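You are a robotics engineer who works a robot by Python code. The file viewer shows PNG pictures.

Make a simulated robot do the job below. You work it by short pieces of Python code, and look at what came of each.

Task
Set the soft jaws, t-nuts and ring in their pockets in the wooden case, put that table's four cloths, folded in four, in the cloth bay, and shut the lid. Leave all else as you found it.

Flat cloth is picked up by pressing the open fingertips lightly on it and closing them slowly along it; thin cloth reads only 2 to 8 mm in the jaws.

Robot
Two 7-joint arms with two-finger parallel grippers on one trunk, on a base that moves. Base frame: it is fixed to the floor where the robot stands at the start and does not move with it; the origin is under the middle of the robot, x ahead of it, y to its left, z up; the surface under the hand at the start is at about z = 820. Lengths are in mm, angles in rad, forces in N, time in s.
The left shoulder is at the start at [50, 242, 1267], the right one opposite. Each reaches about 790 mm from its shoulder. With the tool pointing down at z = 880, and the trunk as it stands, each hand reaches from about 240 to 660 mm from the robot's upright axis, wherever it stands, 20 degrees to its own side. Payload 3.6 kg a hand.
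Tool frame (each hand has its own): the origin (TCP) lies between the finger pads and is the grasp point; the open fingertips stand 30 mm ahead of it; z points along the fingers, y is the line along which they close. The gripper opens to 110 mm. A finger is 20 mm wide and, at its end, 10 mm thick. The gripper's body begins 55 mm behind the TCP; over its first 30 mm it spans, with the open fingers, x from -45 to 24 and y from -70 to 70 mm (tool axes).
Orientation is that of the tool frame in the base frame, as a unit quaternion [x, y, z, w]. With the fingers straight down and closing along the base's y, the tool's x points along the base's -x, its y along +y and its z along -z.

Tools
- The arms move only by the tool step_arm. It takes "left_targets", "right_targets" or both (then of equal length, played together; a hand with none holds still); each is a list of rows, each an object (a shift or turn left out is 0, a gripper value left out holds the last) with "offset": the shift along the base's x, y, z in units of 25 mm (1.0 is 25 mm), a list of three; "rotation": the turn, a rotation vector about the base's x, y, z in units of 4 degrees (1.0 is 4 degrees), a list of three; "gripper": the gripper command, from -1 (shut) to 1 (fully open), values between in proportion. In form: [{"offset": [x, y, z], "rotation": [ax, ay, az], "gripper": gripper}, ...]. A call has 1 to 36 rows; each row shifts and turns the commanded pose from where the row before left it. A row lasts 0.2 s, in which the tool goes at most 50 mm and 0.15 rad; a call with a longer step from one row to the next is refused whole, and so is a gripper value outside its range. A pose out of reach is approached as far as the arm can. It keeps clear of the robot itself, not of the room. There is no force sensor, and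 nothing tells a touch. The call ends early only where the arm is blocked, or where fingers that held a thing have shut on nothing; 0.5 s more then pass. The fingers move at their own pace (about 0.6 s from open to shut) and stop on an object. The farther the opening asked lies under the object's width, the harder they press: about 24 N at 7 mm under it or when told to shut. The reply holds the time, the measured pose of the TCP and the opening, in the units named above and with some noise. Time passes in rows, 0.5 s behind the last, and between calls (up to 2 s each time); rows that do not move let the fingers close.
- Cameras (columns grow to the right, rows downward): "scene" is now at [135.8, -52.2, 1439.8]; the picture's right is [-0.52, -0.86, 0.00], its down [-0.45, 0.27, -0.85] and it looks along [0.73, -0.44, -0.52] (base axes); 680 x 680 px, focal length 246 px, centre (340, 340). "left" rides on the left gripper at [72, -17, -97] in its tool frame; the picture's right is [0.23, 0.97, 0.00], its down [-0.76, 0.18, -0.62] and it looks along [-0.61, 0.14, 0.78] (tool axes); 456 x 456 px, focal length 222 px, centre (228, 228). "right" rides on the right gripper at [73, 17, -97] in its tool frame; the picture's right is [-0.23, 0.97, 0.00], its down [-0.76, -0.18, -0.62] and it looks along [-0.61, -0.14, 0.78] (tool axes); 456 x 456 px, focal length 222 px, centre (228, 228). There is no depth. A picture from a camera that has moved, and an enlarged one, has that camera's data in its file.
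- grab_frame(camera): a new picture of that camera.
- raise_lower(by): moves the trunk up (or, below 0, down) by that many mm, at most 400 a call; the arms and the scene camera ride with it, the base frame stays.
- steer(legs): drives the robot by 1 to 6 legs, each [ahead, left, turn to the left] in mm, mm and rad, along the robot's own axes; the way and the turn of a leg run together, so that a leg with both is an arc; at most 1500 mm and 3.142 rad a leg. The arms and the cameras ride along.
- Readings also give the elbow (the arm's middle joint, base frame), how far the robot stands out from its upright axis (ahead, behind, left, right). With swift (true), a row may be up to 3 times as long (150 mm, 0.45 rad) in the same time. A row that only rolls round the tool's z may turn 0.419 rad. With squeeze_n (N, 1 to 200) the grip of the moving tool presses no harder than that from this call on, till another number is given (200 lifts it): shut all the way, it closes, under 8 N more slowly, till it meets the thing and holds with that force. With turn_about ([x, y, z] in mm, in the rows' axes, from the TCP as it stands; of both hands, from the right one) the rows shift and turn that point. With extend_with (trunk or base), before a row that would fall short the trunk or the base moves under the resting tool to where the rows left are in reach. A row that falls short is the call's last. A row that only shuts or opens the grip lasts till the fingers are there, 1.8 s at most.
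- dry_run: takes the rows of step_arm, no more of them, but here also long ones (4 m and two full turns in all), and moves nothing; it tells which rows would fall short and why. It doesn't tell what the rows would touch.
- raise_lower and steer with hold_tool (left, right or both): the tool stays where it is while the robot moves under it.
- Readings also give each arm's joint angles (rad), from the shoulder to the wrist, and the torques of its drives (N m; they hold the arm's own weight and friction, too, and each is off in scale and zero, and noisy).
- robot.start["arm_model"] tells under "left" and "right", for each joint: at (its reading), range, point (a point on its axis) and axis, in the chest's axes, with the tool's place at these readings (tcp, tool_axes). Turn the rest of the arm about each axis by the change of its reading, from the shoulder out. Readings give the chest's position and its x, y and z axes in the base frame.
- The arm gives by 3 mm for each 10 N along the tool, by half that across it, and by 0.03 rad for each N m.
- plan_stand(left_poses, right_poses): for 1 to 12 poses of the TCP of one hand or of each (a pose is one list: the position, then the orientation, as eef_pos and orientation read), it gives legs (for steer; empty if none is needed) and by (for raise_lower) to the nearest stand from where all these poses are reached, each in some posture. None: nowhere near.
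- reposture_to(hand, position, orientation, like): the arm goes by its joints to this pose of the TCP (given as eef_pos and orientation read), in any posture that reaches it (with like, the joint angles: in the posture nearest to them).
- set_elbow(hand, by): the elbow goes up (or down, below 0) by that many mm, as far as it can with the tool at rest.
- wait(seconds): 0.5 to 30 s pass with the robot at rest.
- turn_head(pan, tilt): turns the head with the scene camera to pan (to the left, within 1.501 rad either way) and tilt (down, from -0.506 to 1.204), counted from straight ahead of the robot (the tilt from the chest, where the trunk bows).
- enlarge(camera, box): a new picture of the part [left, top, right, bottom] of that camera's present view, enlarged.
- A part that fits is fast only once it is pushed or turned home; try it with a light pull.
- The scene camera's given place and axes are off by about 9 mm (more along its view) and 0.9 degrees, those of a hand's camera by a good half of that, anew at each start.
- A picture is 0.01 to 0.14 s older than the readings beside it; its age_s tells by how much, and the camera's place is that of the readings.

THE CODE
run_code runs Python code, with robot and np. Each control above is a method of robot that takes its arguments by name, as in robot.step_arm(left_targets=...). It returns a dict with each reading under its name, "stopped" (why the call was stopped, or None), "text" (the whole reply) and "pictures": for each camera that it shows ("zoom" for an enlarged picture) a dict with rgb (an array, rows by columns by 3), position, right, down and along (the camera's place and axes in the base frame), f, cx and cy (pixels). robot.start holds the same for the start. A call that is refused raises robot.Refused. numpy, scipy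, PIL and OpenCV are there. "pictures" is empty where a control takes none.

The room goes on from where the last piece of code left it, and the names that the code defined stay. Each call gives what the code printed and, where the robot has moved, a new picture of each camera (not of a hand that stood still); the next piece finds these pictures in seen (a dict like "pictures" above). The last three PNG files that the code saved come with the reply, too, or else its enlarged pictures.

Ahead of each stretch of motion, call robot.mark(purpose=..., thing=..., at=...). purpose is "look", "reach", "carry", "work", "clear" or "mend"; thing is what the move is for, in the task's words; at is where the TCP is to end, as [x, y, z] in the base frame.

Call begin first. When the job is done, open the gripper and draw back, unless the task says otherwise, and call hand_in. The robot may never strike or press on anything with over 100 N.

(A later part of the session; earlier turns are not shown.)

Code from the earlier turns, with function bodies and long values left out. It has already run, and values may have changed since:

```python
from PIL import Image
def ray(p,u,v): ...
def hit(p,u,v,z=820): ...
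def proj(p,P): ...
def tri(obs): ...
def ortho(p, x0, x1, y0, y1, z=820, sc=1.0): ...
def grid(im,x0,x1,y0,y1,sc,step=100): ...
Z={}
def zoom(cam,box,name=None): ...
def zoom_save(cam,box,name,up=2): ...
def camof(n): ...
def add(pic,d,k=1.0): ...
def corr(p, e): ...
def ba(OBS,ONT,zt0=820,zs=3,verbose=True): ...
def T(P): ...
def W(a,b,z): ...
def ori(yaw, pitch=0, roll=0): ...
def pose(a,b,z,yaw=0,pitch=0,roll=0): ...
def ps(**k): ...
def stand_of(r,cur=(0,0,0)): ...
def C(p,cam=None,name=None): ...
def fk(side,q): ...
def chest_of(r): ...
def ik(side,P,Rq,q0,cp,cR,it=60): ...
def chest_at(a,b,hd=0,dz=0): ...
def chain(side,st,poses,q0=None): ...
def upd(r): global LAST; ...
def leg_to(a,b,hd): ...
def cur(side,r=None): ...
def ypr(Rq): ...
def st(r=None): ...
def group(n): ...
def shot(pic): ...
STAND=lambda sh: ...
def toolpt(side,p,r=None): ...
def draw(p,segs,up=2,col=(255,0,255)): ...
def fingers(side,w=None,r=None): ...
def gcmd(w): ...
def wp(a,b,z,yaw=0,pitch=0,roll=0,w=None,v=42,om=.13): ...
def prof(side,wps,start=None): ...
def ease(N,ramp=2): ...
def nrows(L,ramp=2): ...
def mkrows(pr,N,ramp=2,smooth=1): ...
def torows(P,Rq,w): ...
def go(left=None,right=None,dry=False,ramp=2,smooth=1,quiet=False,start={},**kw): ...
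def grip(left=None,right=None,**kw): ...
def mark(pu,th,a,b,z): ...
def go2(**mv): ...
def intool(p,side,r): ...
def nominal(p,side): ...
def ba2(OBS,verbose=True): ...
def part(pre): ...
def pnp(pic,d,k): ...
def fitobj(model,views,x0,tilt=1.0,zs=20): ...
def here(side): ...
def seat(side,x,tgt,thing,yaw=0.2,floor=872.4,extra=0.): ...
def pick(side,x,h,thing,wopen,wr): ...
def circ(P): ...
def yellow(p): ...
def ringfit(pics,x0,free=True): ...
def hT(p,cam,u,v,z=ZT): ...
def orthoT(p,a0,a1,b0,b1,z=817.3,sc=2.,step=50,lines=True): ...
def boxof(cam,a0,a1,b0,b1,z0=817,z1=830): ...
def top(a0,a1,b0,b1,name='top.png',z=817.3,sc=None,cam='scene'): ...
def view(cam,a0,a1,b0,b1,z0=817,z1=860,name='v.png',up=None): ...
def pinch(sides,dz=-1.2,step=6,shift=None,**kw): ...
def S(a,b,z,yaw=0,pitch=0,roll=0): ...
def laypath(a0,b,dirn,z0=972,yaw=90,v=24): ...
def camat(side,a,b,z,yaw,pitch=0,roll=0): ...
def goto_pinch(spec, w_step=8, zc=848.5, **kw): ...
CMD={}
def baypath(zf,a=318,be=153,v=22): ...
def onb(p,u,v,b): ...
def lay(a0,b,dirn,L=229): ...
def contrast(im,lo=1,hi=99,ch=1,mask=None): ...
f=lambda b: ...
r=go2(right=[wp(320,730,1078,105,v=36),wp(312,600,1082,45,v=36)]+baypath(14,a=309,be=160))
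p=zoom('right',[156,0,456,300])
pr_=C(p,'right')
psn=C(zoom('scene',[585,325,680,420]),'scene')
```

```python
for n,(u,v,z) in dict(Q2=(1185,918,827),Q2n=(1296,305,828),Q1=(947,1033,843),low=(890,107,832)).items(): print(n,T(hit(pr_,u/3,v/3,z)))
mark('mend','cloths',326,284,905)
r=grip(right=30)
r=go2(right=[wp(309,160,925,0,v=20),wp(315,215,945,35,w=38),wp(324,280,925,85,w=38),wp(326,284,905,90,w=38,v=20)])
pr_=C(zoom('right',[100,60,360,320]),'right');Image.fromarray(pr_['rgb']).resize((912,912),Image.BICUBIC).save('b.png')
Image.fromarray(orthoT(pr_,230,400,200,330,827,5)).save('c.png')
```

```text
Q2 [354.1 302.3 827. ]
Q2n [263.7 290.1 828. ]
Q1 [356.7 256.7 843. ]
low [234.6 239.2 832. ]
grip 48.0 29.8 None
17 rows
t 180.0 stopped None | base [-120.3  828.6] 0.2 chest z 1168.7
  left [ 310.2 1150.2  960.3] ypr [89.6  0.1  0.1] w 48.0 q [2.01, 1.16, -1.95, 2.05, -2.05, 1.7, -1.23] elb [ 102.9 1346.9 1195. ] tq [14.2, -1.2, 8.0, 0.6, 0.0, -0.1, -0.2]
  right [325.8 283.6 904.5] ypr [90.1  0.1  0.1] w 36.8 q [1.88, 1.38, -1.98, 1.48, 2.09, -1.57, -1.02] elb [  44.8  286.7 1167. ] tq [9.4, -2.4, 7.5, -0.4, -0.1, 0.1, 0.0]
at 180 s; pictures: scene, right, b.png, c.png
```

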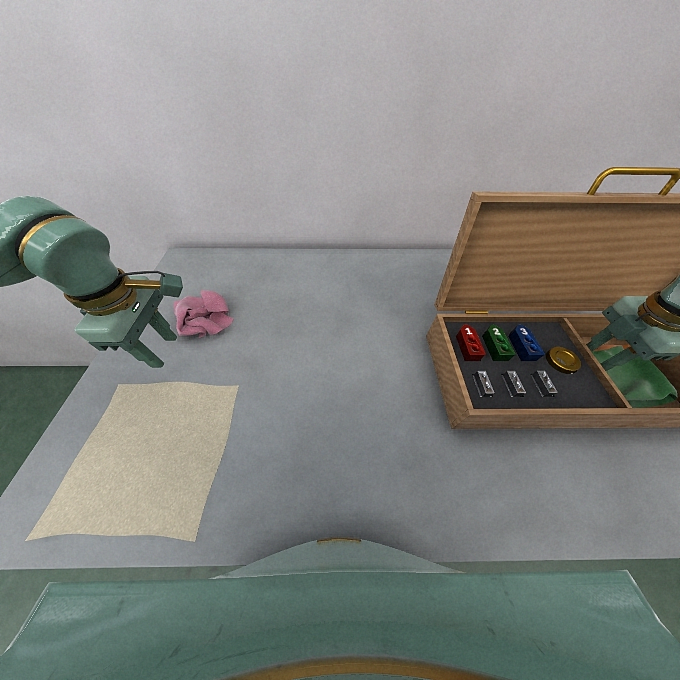

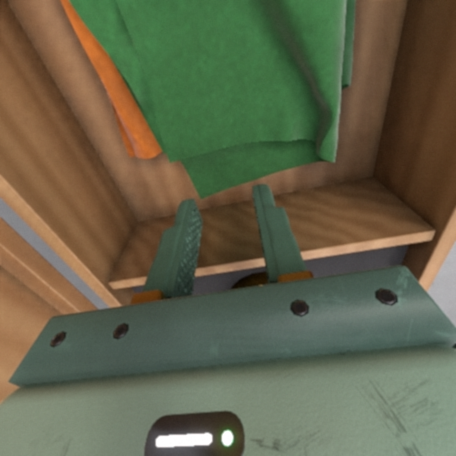

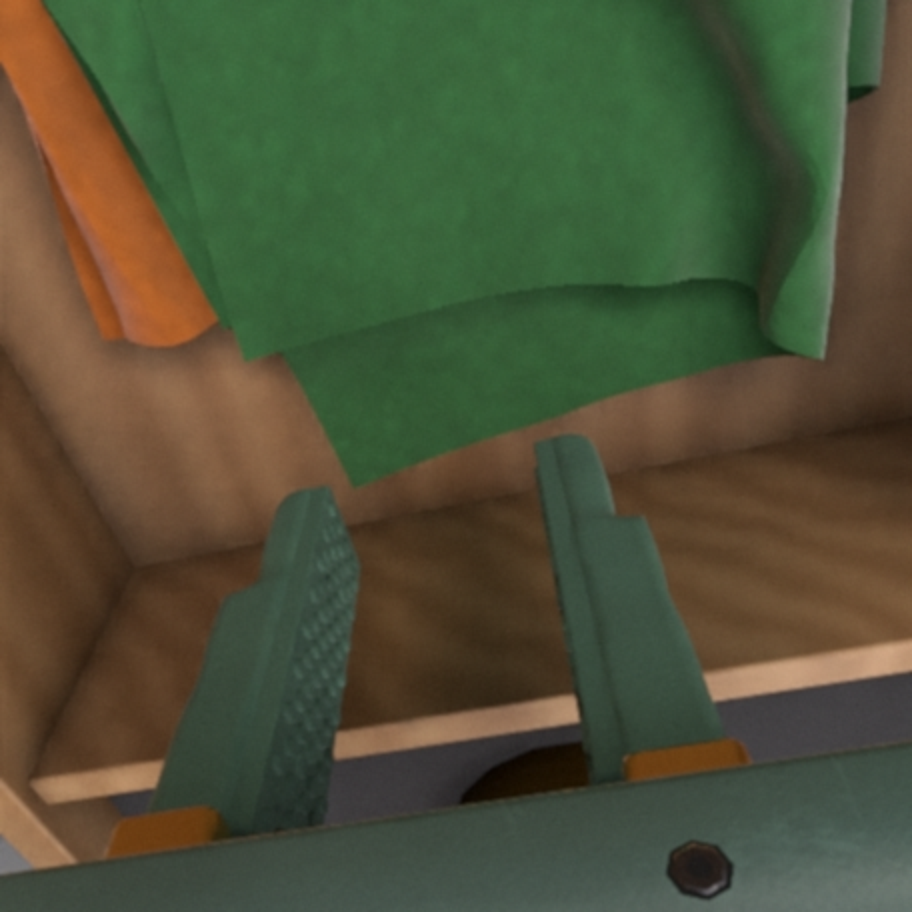

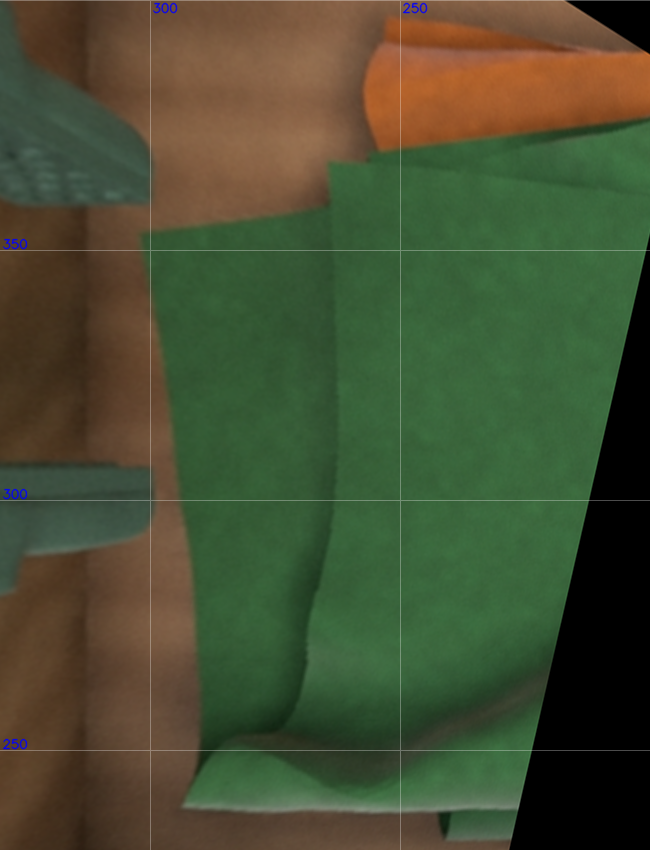

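```python
mark('mend','cloths',327,286,855)
r=goto_pinch(dict(right=(327,286,90)),w_step=6,zc=854.5)
p=zoom('right',[130,100,330,300]);Image.fromarray(p['rgb']).resize((912,912),Image.BICUBIC).save('b.png')
```

```text
t 187.3 stopped None | base [-120.4  828.7] 0.2 chest z 1168.8
  left [ 309.4 1151.2  960.3] ypr [89.6 -0.   0.2] w 48.0 q [2.01, 1.16, -1.95, 2.05, -2.05, 1.7, -1.23] elb [ 102.9 1346.9 1195. ] tq [13.9, -1.8, 8.1, 0.5, 0.1, -0.1, -0.2]
  right [327.3 287.1 861.3] ypr [90.1  0.2 -0.3] w 4.5 q [1.76, 1.33, -1.98, 1.43, 2.04, -1.4, -1.09] elb [  57.1  291.  1157. ] tq [5.0, -1.2, 3.1, -0.5, -0.1, 0.4, -0.0]
at 187 s; pictures: scene, right, b.png
```

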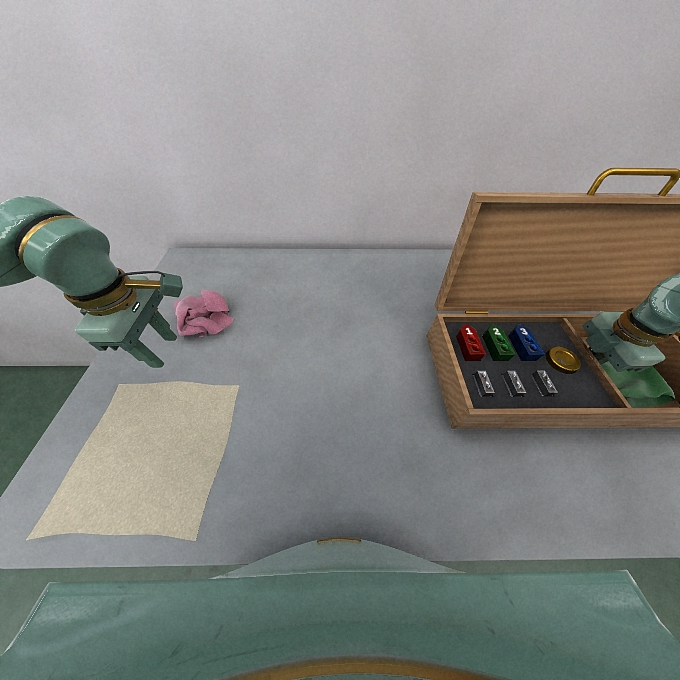

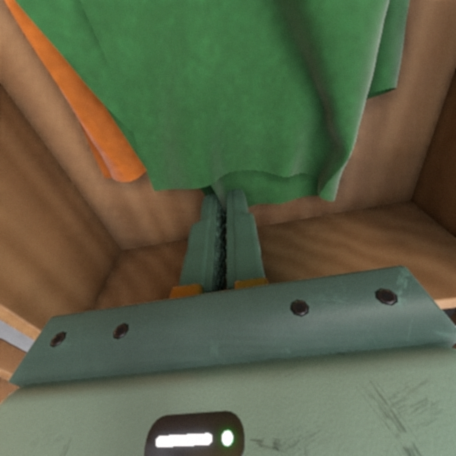

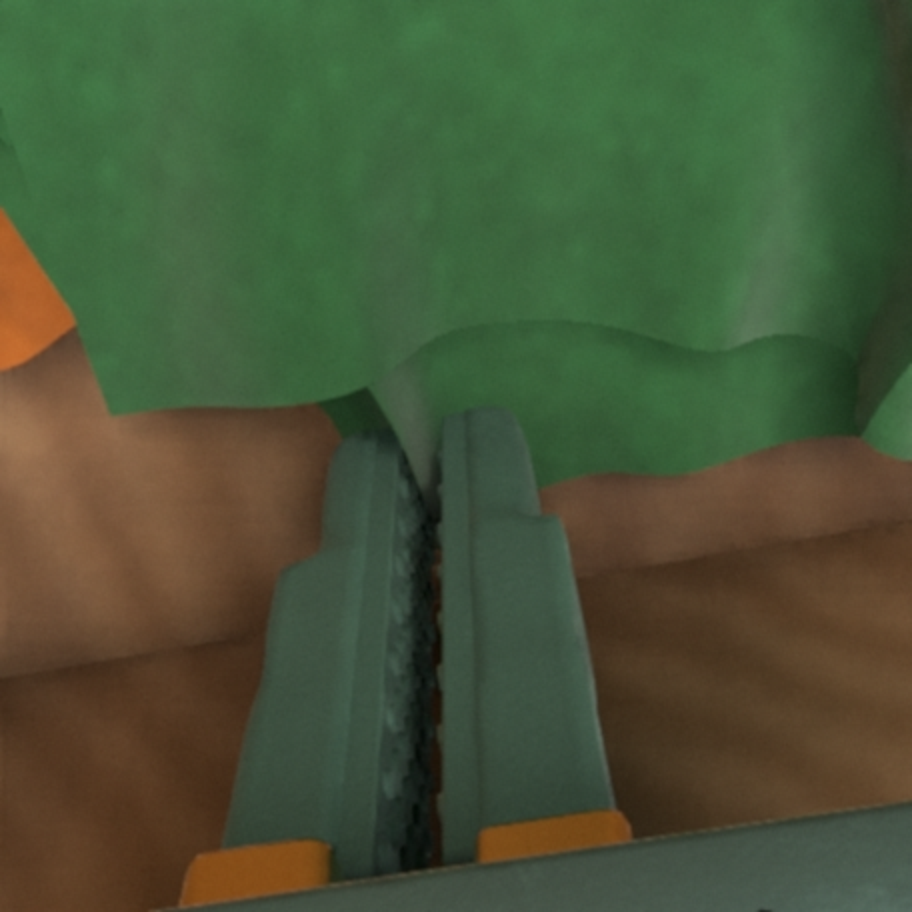

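```python
mark('mend','cloths',330,800,1230)
mv=dict(right=[wp(322,265,960,90,v=24),wp(312,240,1100,80,v=28),wp(300,260,1240,65,v=30),wp(290,330,1295,55,v=34),wp(310,680,1295,30,v=40),wp(330,800,1230,20,v=30)],start=dict(right=CMD['right']))
r=go2(**mv)
if r:
    psn=view('scene',200,460,670,930,820,1220,'a.png')
```

```text
DRY: right hand would fall short: row 15, 16, 17, 18, 19, 20, 21, 22, 23, 24, 25, 26 (row 15: joint 1, 3, 5 at its end (1 is at the shoulder); short by 17.0 mm and 0.035 rad; another posture of the arm reaches the last pose; with extend_with the robot looks for a place from which the rows are in reach)
at 187 s; pictures: scene
```

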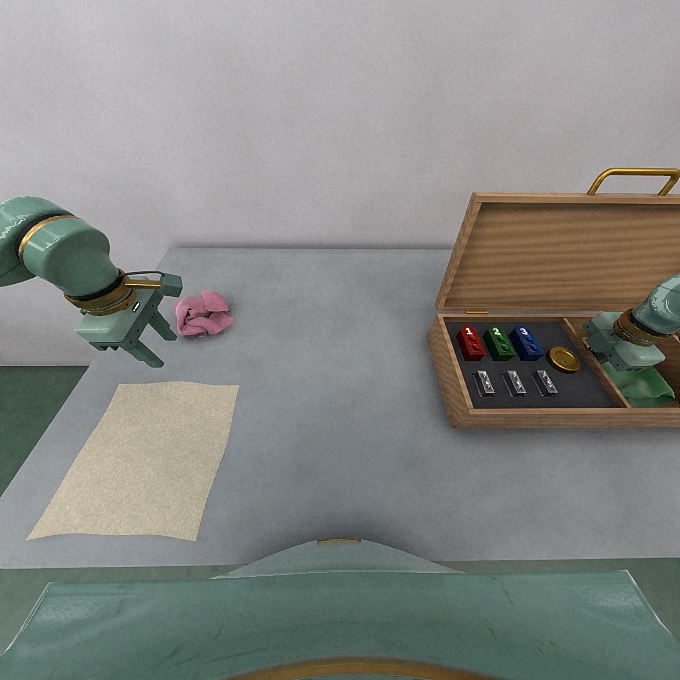

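```python
mark('mend','cloths',330,800,1230)
r=go2(right=[wp(322,265,960,90,v=24),wp(312,245,1080,80,v=28),wp(302,265,1185,65,v=28)],start=dict(right=CMD['right']))
if r:
    r=upd(robot.raise_lower(by=100));st()
    r=go2(right=[wp(295,340,1292,55,v=30),wp(310,680,1292,30,v=40),wp(330,800,1230,20,v=30)])
    psn=view('scene',200,460,670,930,820,1220,'a.png')
```

```text
15 rows
t 190.8 stopped None | base [-120.4  828.7] 0.2 chest z 1169.5
  left [ 309.6 1150.   959.9] ypr [89.6  0.1  0.1] w 48.0 q [2.0, 1.16, -1.94, 2.05, -2.05, 1.7, -1.23] elb [ 102.9 1346.9 1195. ] tq [13.9, -1.4, 8.1, 0.7, 0.0, -0.1, -0.2]
  right [ 301.1  265.  1185.3] ypr [65.2  0.1 -0.3] w 2.0 q [2.57, 1.28, -1.96, 1.29, 2.86, -2.74, 0.04] elb [  43.7  297.  1244.9] tq [8.5, -11.2, 6.8, -0.2, -0.0, 0.1, 0.0]
t 192.9 stopped None | base [-120.3  828.6] 0.2 chest z 1268.3
  left [ 310.  1149.9 1059.2] ypr [89.6  0.1  0.2] w 48.0 q [1.65, 1.12, -1.62, 1.93, -2.18, 1.85, -1.35] elb [  90.8 1338.7 1265. ] tq [15.8, 0.3, 8.6, 1.3, 0.1, -0.1, -0.3]
  right [ 302.1  264.7 1283.9] ypr [65.4  0.3 -0.2] w 2.0 q [2.4, 1.19, -1.94, 1.16, 2.76, -2.61, -0.13] elb [  39.9  308.5 1355.9] tq [10.4, -10.1, 6.1, -0.6, 0.0, -0.0, 0.1]
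18 rows
t 197.8 stopped None | base [-120.3  828.6] 0.2 chest z 1268.1
  left [ 310.1 1150.4 1059.9] ypr [89.6  0.1  0.2] w 48.0 q [1.65, 1.11, -1.62, 1.93, -2.17, 1.85, -1.35] elb [  90.8 1338.7 1265. ] tq [14.9, 0.6, 8.5, 1.2, 0.1, -0.1, -0.3]
  right [ 329.9  801.5 1231.2] ypr [19.6 -0.2  0.1] w 2.0 q [2.27, 0.21, -1.91, 1.49, 2.73, -1.75, 1.34] elb [ 187.8  549.2 1438.1] tq [14.8, 1.4, 6.1, -3.5, 0.1, 0.0, 0.1]
at 199 s; pictures: scene, right, left, a.png
```

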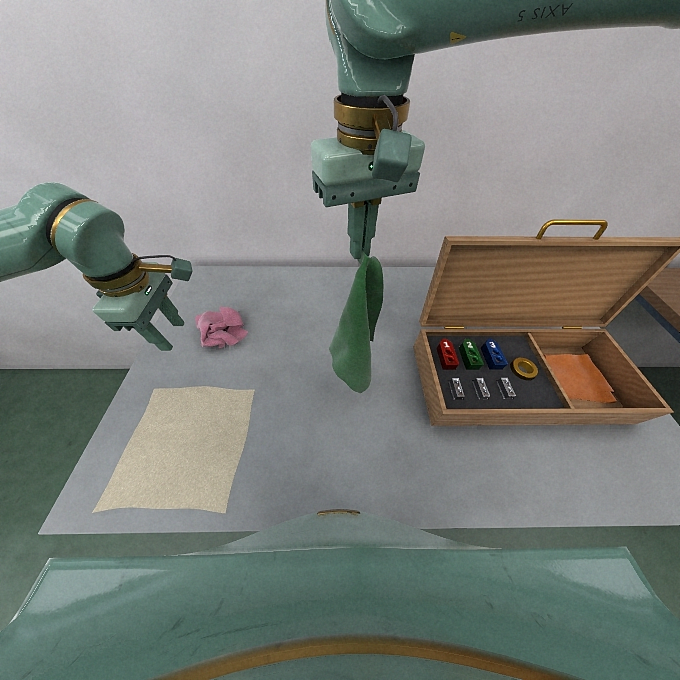

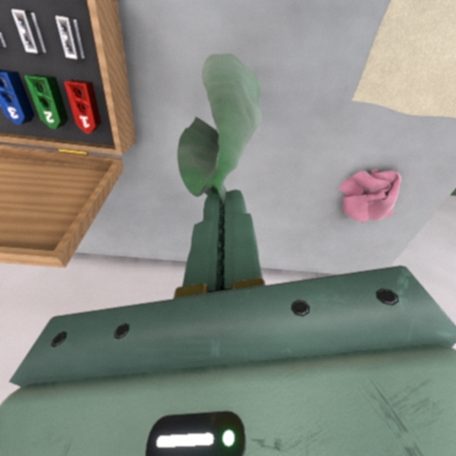

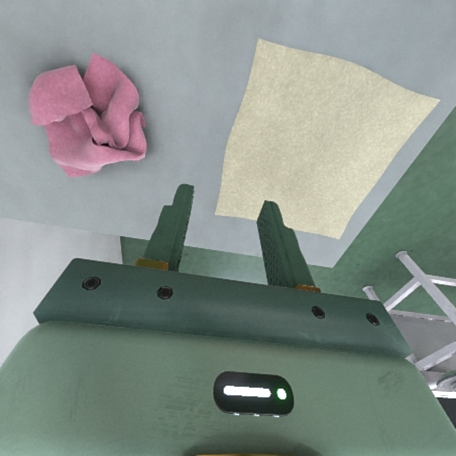

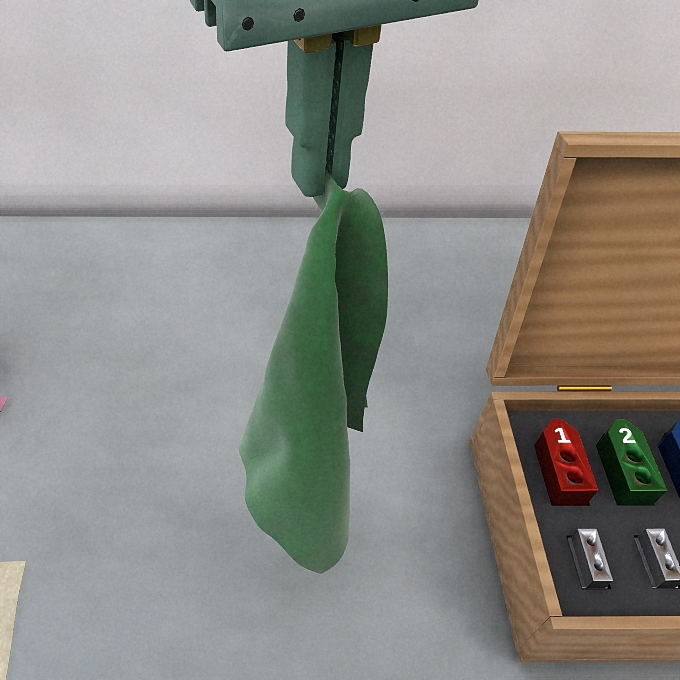

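```python
pr_=C(zoom('right',[140,45,300,205]),'right');Image.fromarray(pr_['rgb']).resize((912,912),Image.BICUBIC).save('b.png')
psn=C(zoom('scene',[285,250,430,395]),'scene');im=np.array(Image.fromarray(psn['rgb']).resize((1360,1360),Image.BICUBIC));Image.fromarray(np.clip(im*1.5,0,255).astype(np.uint8)).save('a.png')
Z['pink8']=C(zoom('left',[10,40,160,190]),'left')
```

```text
at 201 s; pictures: b.png, a.png
```

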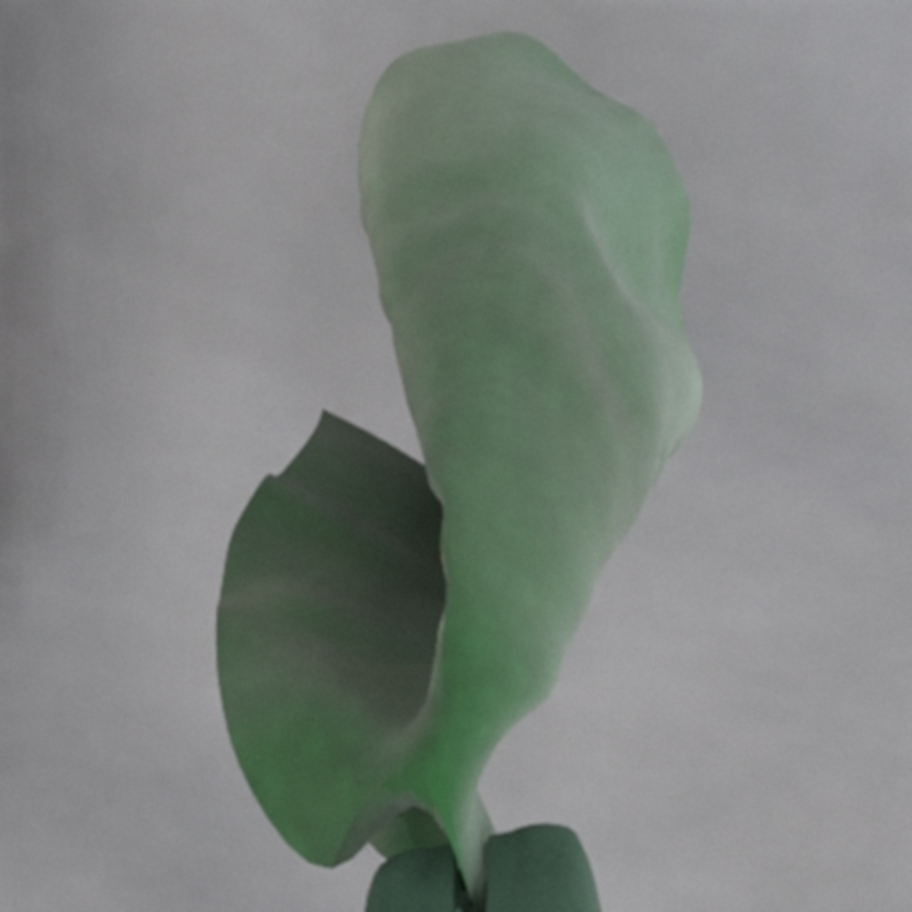

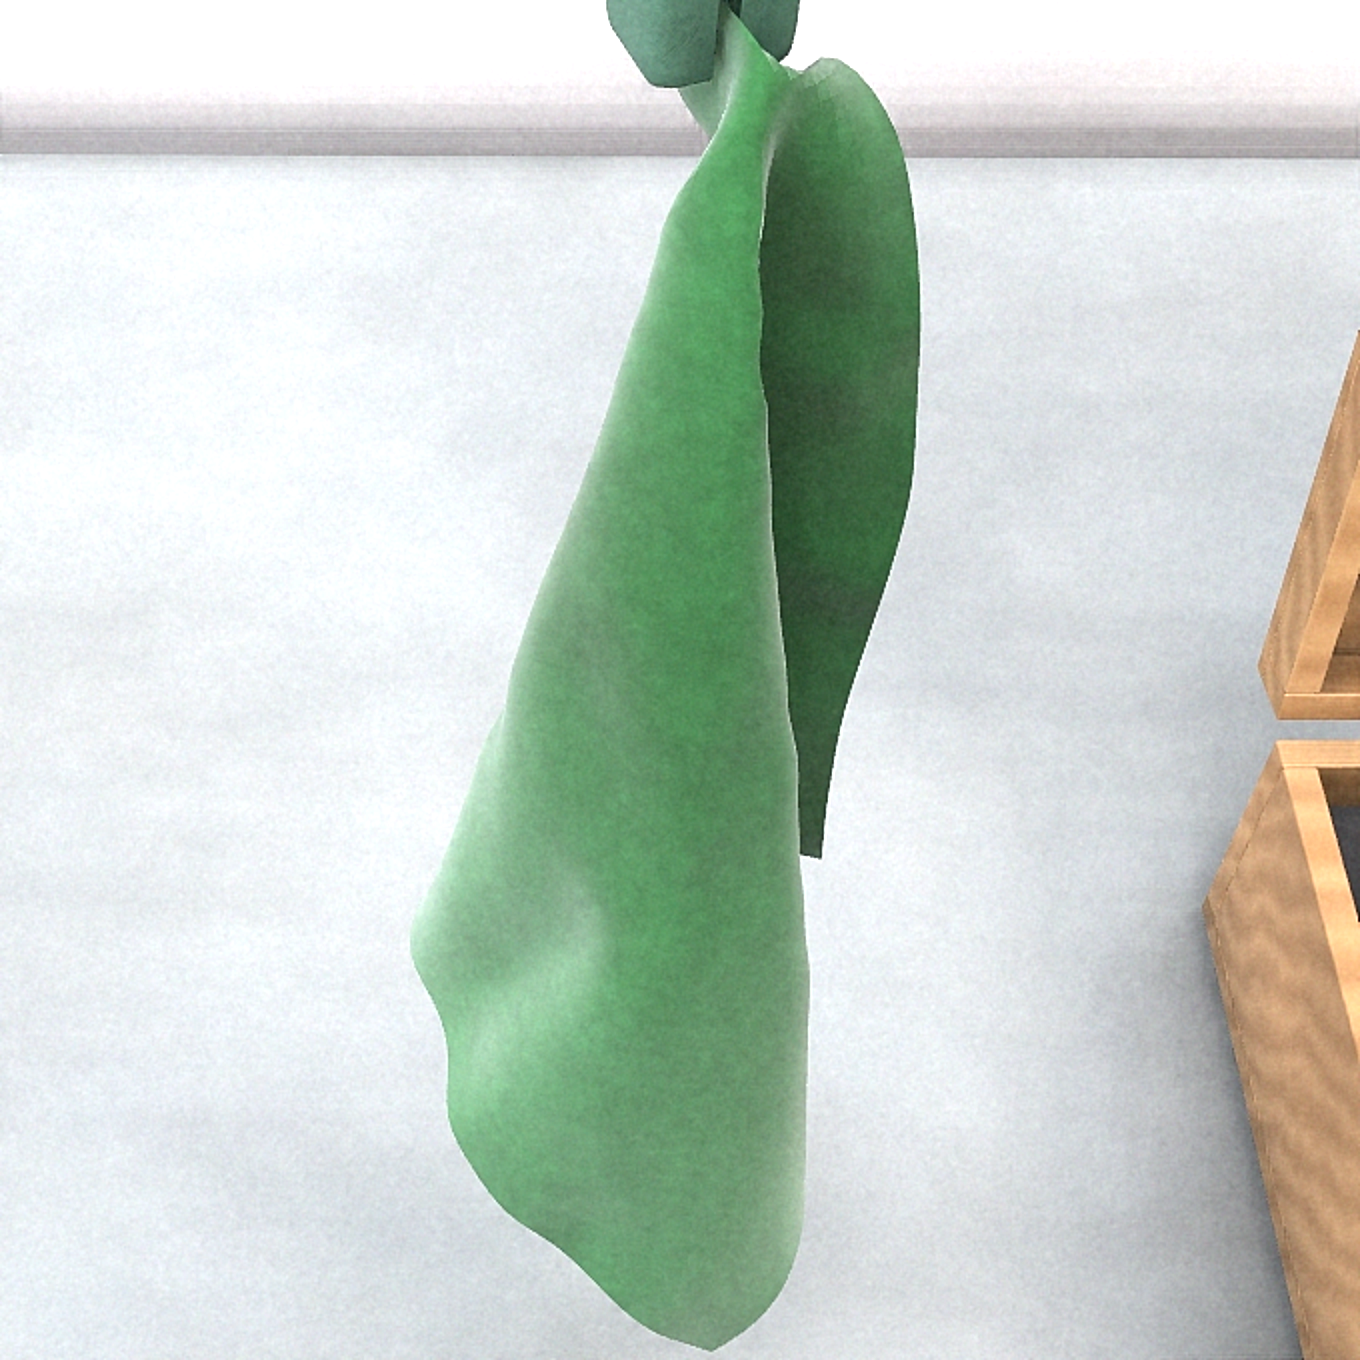

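```python
pr_=C(zoom('right',[140,45,300,205]),'right');psn=C(zoom('scene',[285,250,430,395]),'scene')
Image.fromarray(pr_['rgb']).resize((912,912),Image.BICUBIC).save('b.png');im=np.array(Image.fromarray(psn['rgb']).resize((1360,1360),Image.BICUBIC));Image.fromarray(np.clip(im*1.5,0,255).astype(np.uint8)).save('a.png')
tip=np.array([329.9,801.5,1201.2])
for n,a,b in[('corner',(822,858),(324,410)),('bottom',(712,1350),(500,32)),('left bulge',(410,945),(702,390)),('wing top',(825,58),(330,866))]:
    X,e=tri([(psn,a[0]/2,a[1]/2),(pr_,b[0]/2,b[1]/2)]);print(n,T(X)-tip,np.round(e,1))
```

```text
corner [  -6.1  -43.4 -210.7] [0.9 0.9]
bottom [ -84.7  -15.1 -299.3] [6.8 6.8]
left bulge [ -18.4   49.7 -227.5] [0.5 0.5]
wing top [ -1.8 -20.   -3.8] [0.4 0.4]
at 201 s; pictures: b.png, a.png
```

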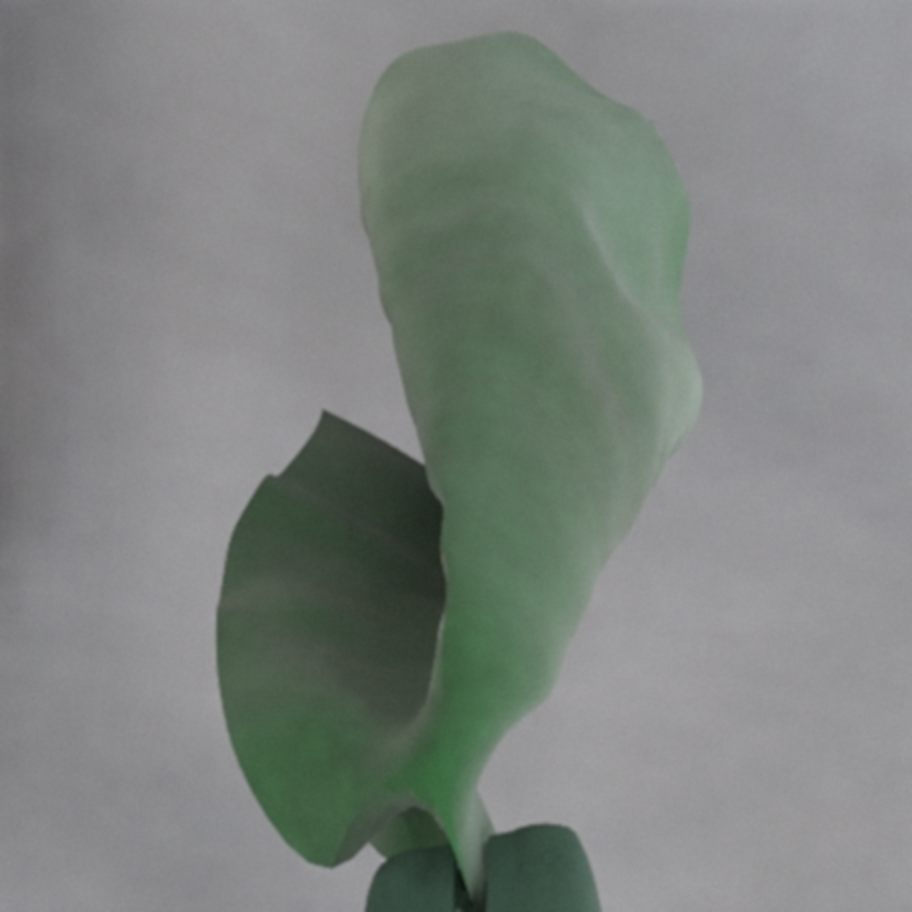

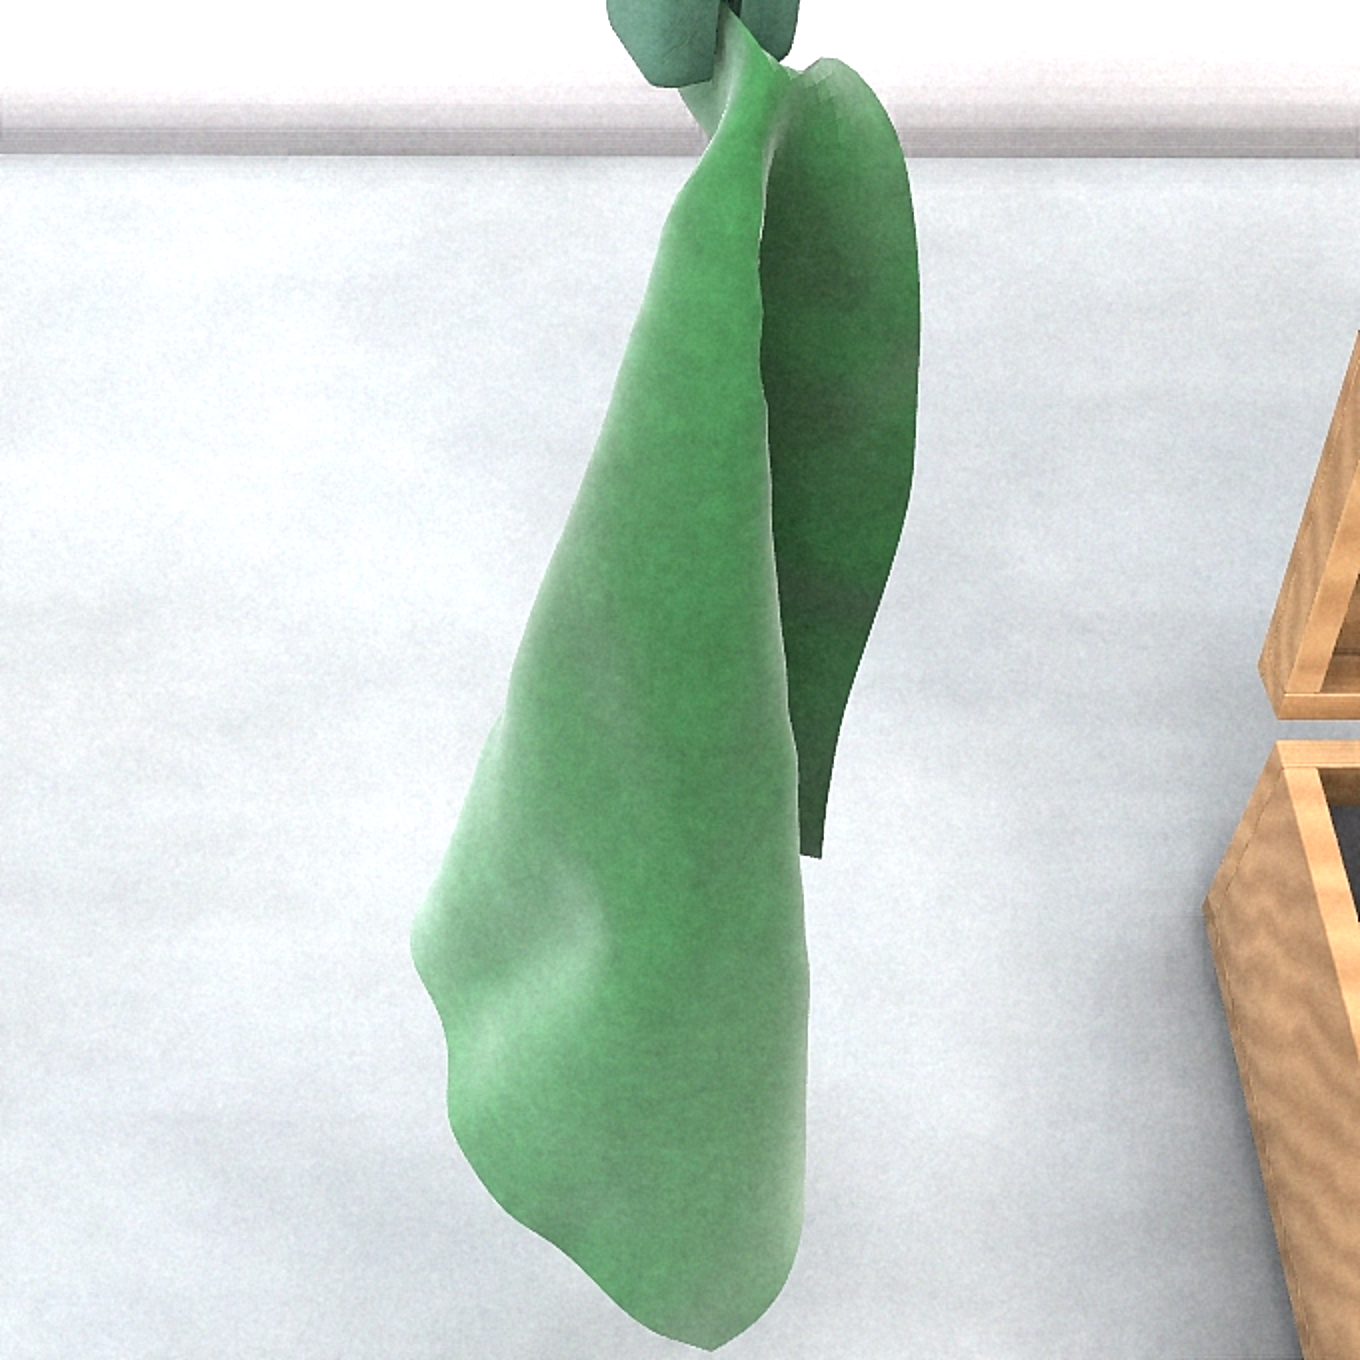

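```python
mark('mend','cloths',335,935,1005)
h=here('right')
mv=dict(right=[wp(h[0],h[1],h[2],110,om=.145),wp(h[0],h[1],h[2],205,om=.145)],left=[wp(325,1060,1030,90,-40,w=44),wp(335,935,1008,90,-75,w=44)])
r=go2(**mv)
if r:
    r=upd(robot.wait(seconds=1.0))
```

```text
24 rows
t 206.6 stopped None | base [-120.4  828.7] 0.2 chest z 1268.0
  left [ 334.8  935.3 1007.9] ypr [ 91.2 -75.    1. ] w 45.0 q [0.88, 0.82, -1.13, 1.61, -1.0, 1.0, -1.8] elb [ 101. 1282. 1113.] tq [16.0, 4.1, 7.8, 5.4, 0.8, 0.0, -0.2]
  right [ 329.7  800.7 1232. ] ypr [-154.6    0.1   -0.1] w 2.0 q [1.83, 0.23, -1.3, 1.5, 2.65, -2.42, -1.35] elb [ 232.4  544.2 1327.9] tq [15.7, -0.5, 7.4, -0.7, -0.1, 0.1, 0.0]
at 208 s; pictures: scene, right, left
```

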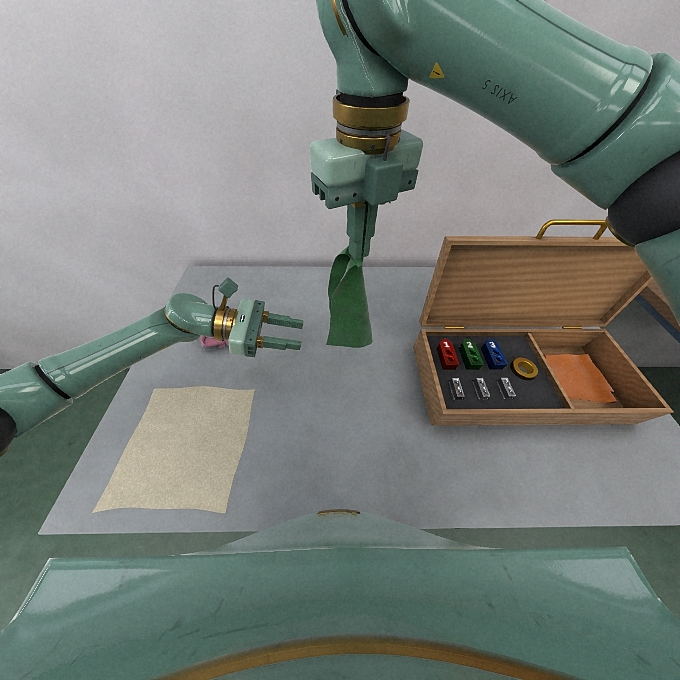

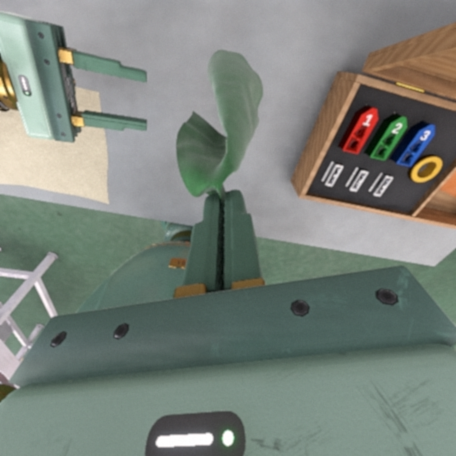

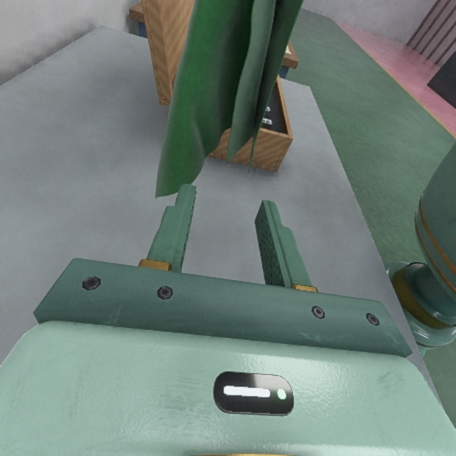

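```python
def zs(cam,box,name,up=None,gain=1.):
    p=C(zoom(cam,box),cam);up=up or 2;n=p['rgb'].shape
    Image.fromarray(np.clip(np.array(Image.fromarray(p['rgb']).resize((n[1]*up,n[0]*up),Image.BICUBIC))*gain,0,255).astype(np.uint8)).save(name);return p
pl_=zs('left',[130,0,330,200],'a.png',gain=1.3);psn=zs('scene',[280,245,400,365],'b.png',gain=1.4);pr_=zs('right',[120,45,280,205],'c.png',gain=1.2)
```

```text
at 209 s; pictures: a.png, b.png, c.png
```

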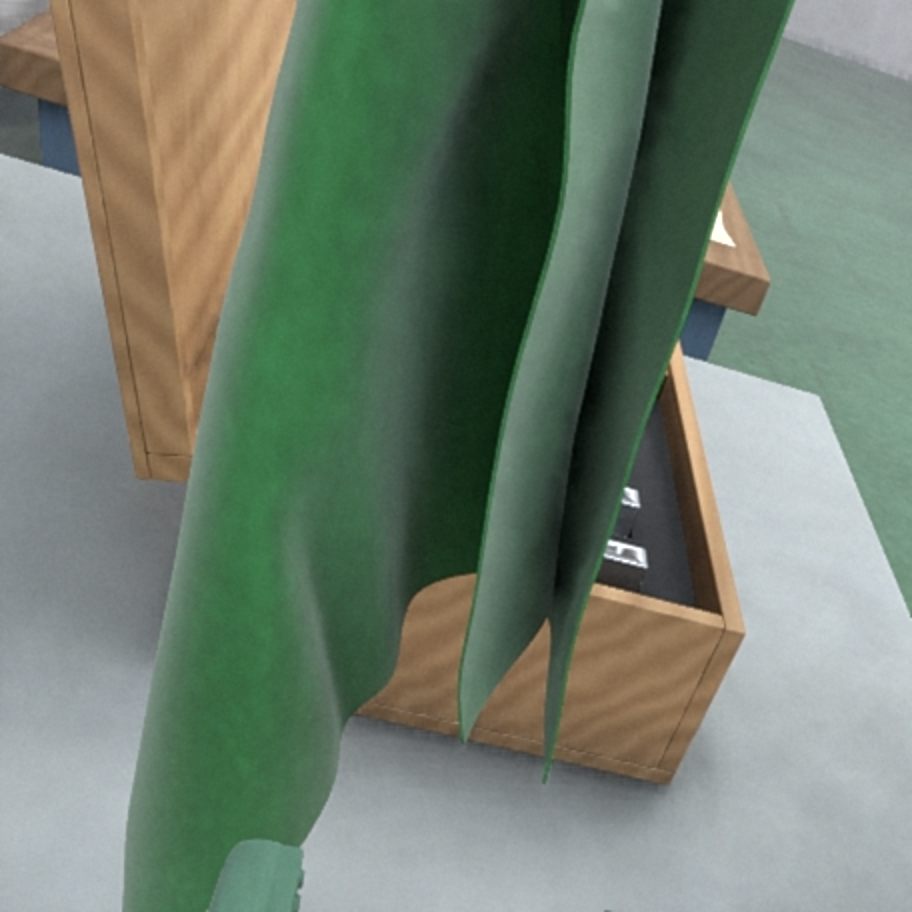

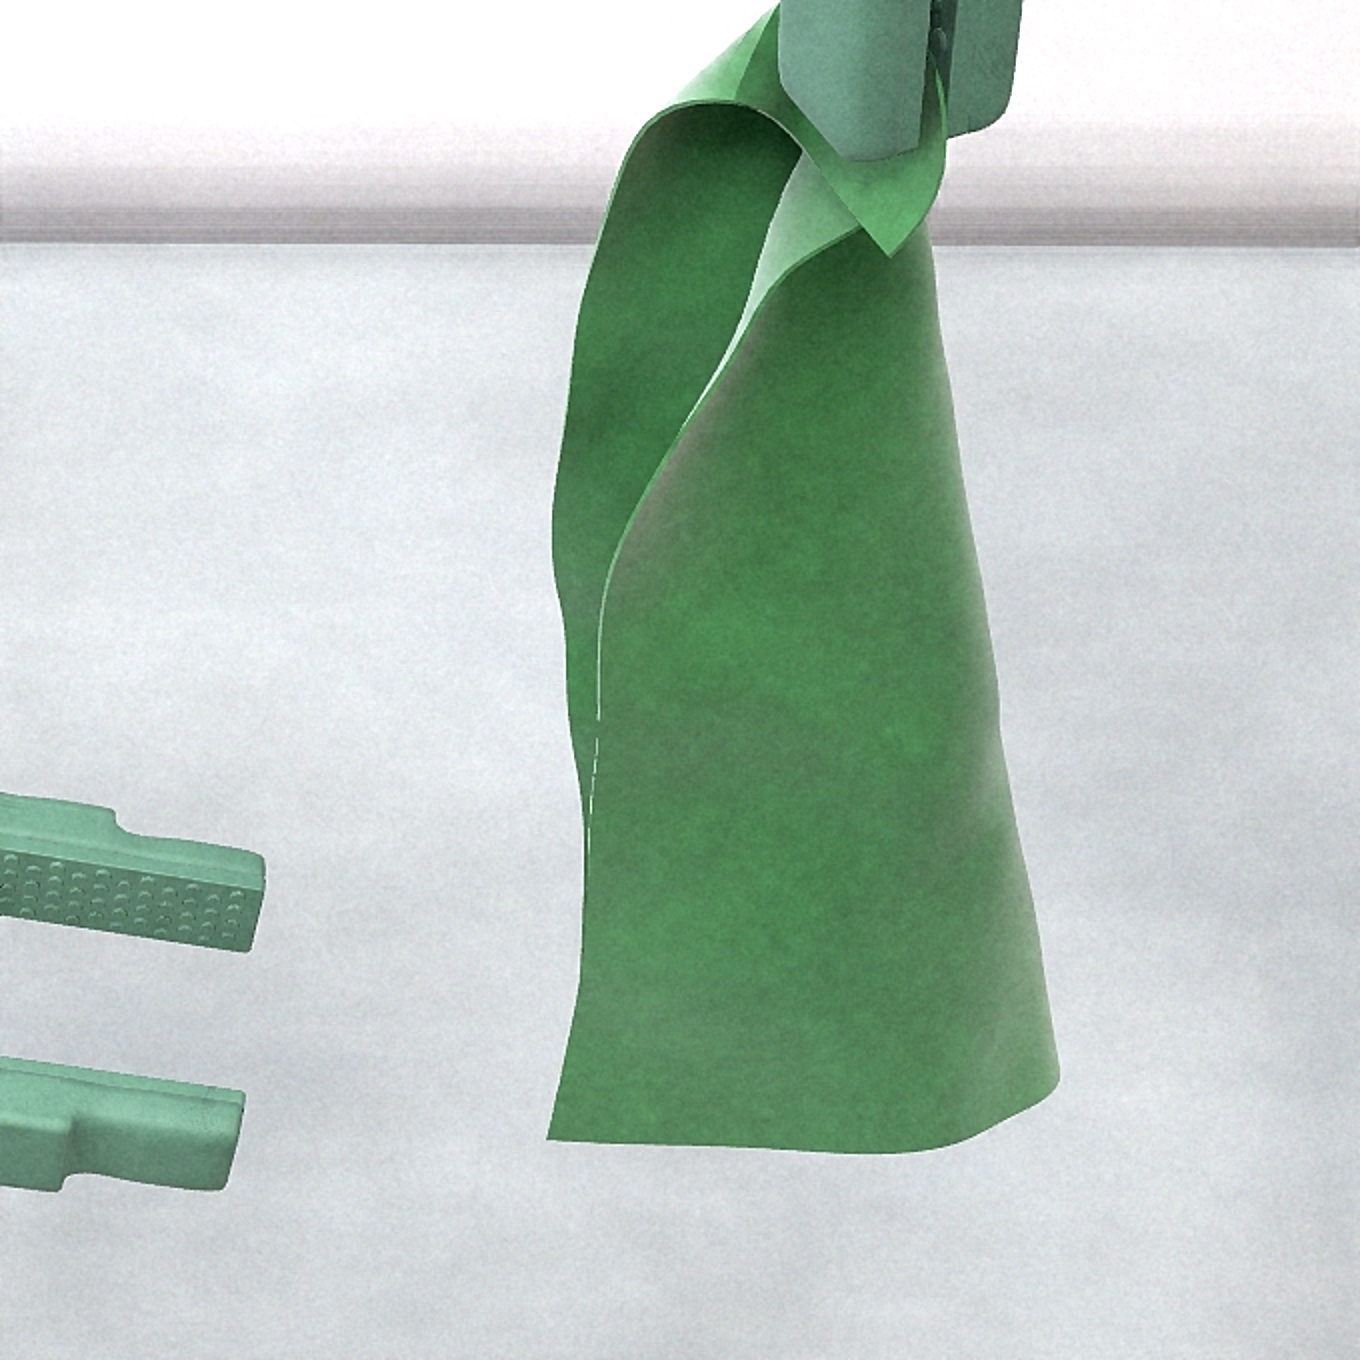

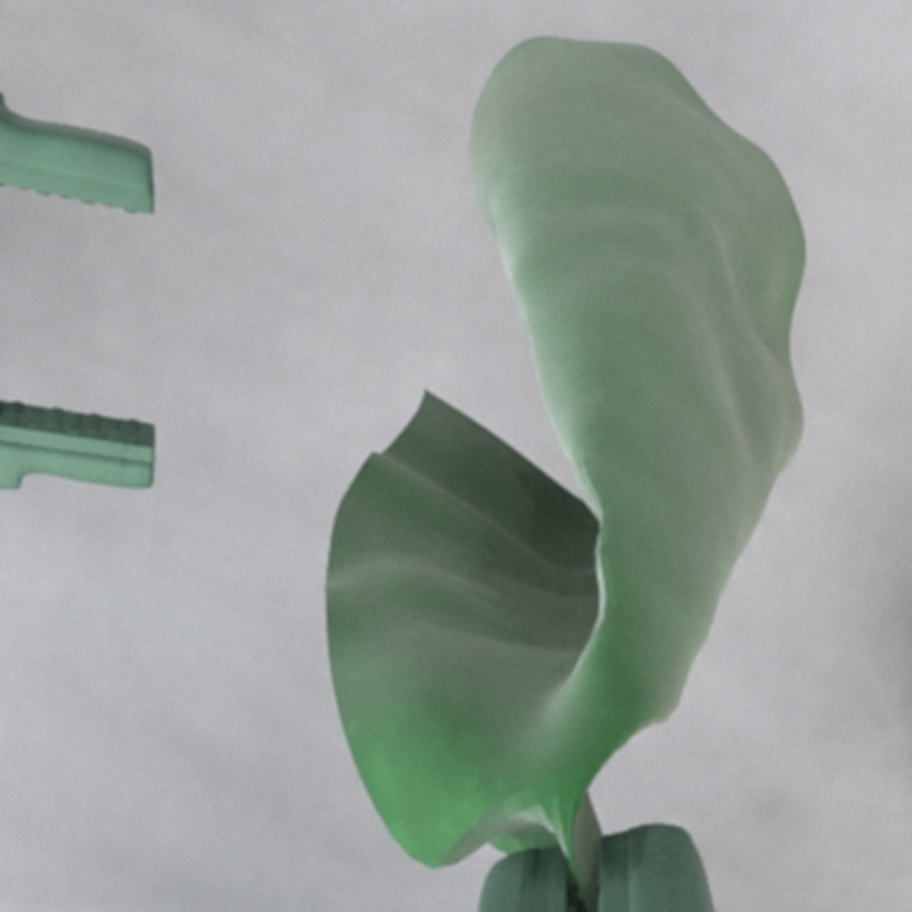

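```python
def t2(*o):
    X,e=tri([(p,u/2,v/2) for p,u,v in o]);return T(X),np.round(e,1)
print('near corner',t2((pl_,545,783),(psn,548,1139)))
print('far corner',t2((pl_,466,743),(pr_,427,390)))
print('left near finger tip',t2((psn,243,1097),(pr_,154,425)), T(toolpt('left',[10,22.5,30])))
def curve(p1,pts1,p2,pts2):
    # match points of curve 1 with a polyline in picture 2
    P2=np.array(pts2,float);t=np.linspace(0,len(P2)-1,300);Q=np.stack([np.interp(t,np.arange(len(P2)),P2[:,i]) for i in(0,1)],1);out=[]
    for u,v in pts1:
        rs=[tri([(p1,u/2,v/2),(p2,a/2,b/2)]) for a,b in Q];k=int(np.argmin([r_[1][0] for r_ in rs]));out.append(np.r_[T(rs[k][0]),rs[k][1][0]])
    return np.array(out)
print('near edge\n',curve(pl_,[(560,700),(580,620),(610,520),(650,410)],psn,[(548,1139),(565,1060),(580,980),(586,860),(597,740),(603,600),(640,510)]))
print('far edge\n',curve(pl_,[(460,690),(476,580),(495,460),(520,350)],pr_,[(427,390),(410,430),(380,455),(340,505),(328,590),(340,710)]))
```

```text
near corner (array([313.8, 851.1, 989.6]), array([0.1, 0.1]))
far corner (array([332.4, 846.7, 991. ]), array([1.9, 1.9]))
left near finger tip (array([ 315.3,  906.9, 1001.5]), array([0.7, 0.7])) [ 312.6  903.8 1009.9]
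near edge
 [[ 316.   848.2 1006.4    0.1]
 [ 317.1  846.  1021.2    0. ]
 [ 317.8  844.2 1038.2    0.1]
 [ 317.4  843.4 1054.8    0. ]]
far edge
 [[ 334.4  846.5 1002.5    0. ]
 [ 336.6  845.3 1023.3    0. ]
 [ 338.4  844.2 1042.5    0. ]
 [ 338.8  845.1 1058.2    0. ]]
at 209 s; pictures: none, as the robot has not moved
```

```python
print('far bottom\n',curve(pl_,[(480,720),(500,685),(525,650),(545,622)],pr_,[(427,390),(500,440),(598,520)]))
print('near bottom\n',curve(psn,[(620,1141),(700,1145),(780,1150),(880,1153)],pl_,[(545,783),(546,720),(548,660),(551,618),(556,560),(565,480)]))
print('far edge scene',curve(psn,[(585,830),(570,720),(553,520)],pl_,[(466,743),(460,690),(476,580),(495,460),(520,350),(560,200),(570,50)]))
def hand_lines(side,P,Rq,w):
    out=[]
    for sg in(-1,1):
        for y in(w/2,w/2+10): out.append([P+Rq.apply([x,sg*y,z]) for x,z in[(10,-10),(10,30),(-10,30),(-10,-10)]])
    return out
print(T(toolpt('left',[10,22.5,30])),T(toolpt('left',[10,-22.5,30])))
print('left finger tips by scene+right',t2((psn,243,1097),(pr_,154,448)),t2((psn,263,888),(pr_,154,212)))
```

```text
far bottom
 [[326.8 830.4 986.    0. ]
 [323.6 821.4 989.4   0. ]
 [318.8 810.2 991.9   0. ]
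 [314.9 800.9 994.2   0. ]]
near bottom
 [[313.5 837.7 989.5   0. ]
 [313.  822.9 988.9   0. ]
 [312.4 808.1 988.1   0. ]
 [311.6 789.5 988.2   0. ]]
far edge scene [[ 338.5  843.5 1048.3    0. ]
 [ 338.6  845.6 1075.7    0. ]
 [ 348.7  849.3 1097.6    9.7]]
[ 312.6  903.8 1009.9] [ 357.6  904.  1009.7]
left finger tips by scene+right (array([ 311.7,  905.7, 1006.5]), array([0.5, 0.5])) (array([ 359.3,  905.5, 1007.7]), array([0.2, 0.2]))
at 209 s; pictures: none, as the robot has not moved
```

```python
mark('mend','cloths',342,850,1010)
r=go2(left=[wp(353,893,1021,75,-75,w=22,v=18),wp(342,850,1010,75,-75,w=22,v=11)],ramp=1)
pl_=zs('left',[150,80,310,240],'a.png',gain=1.3);pr_=zs('right',[120,45,280,205],'c.png',gain=1.2)
```

```text
8 rows
t 211.1 stopped None | base [-120.3  828.6] 0.2 chest z 1268.0
  left [ 341.1  848.9 1010.4] ypr [ 74.9 -75.    0.1] w 21.0 q [1.03, 0.52, -1.23, 1.34, -1.1, 1.25, -1.91] elb [ 164.7 1202.7 1108.9] tq [19.7, 1.5, 7.6, 4.9, 1.0, 0.1, -0.2]
  right [ 329.7  800.8 1231.6] ypr [-154.7    0.1   -0.1] w 2.0 q [1.83, 0.23, -1.3, 1.5, 2.65, -2.41, -1.35] elb [ 232.4  544.2 1327.9] tq [15.2, 0.2, 7.3, -0.5, -0.1, 0.0, 0.0]
at 211 s; pictures: scene, left, a.png, c.png
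```

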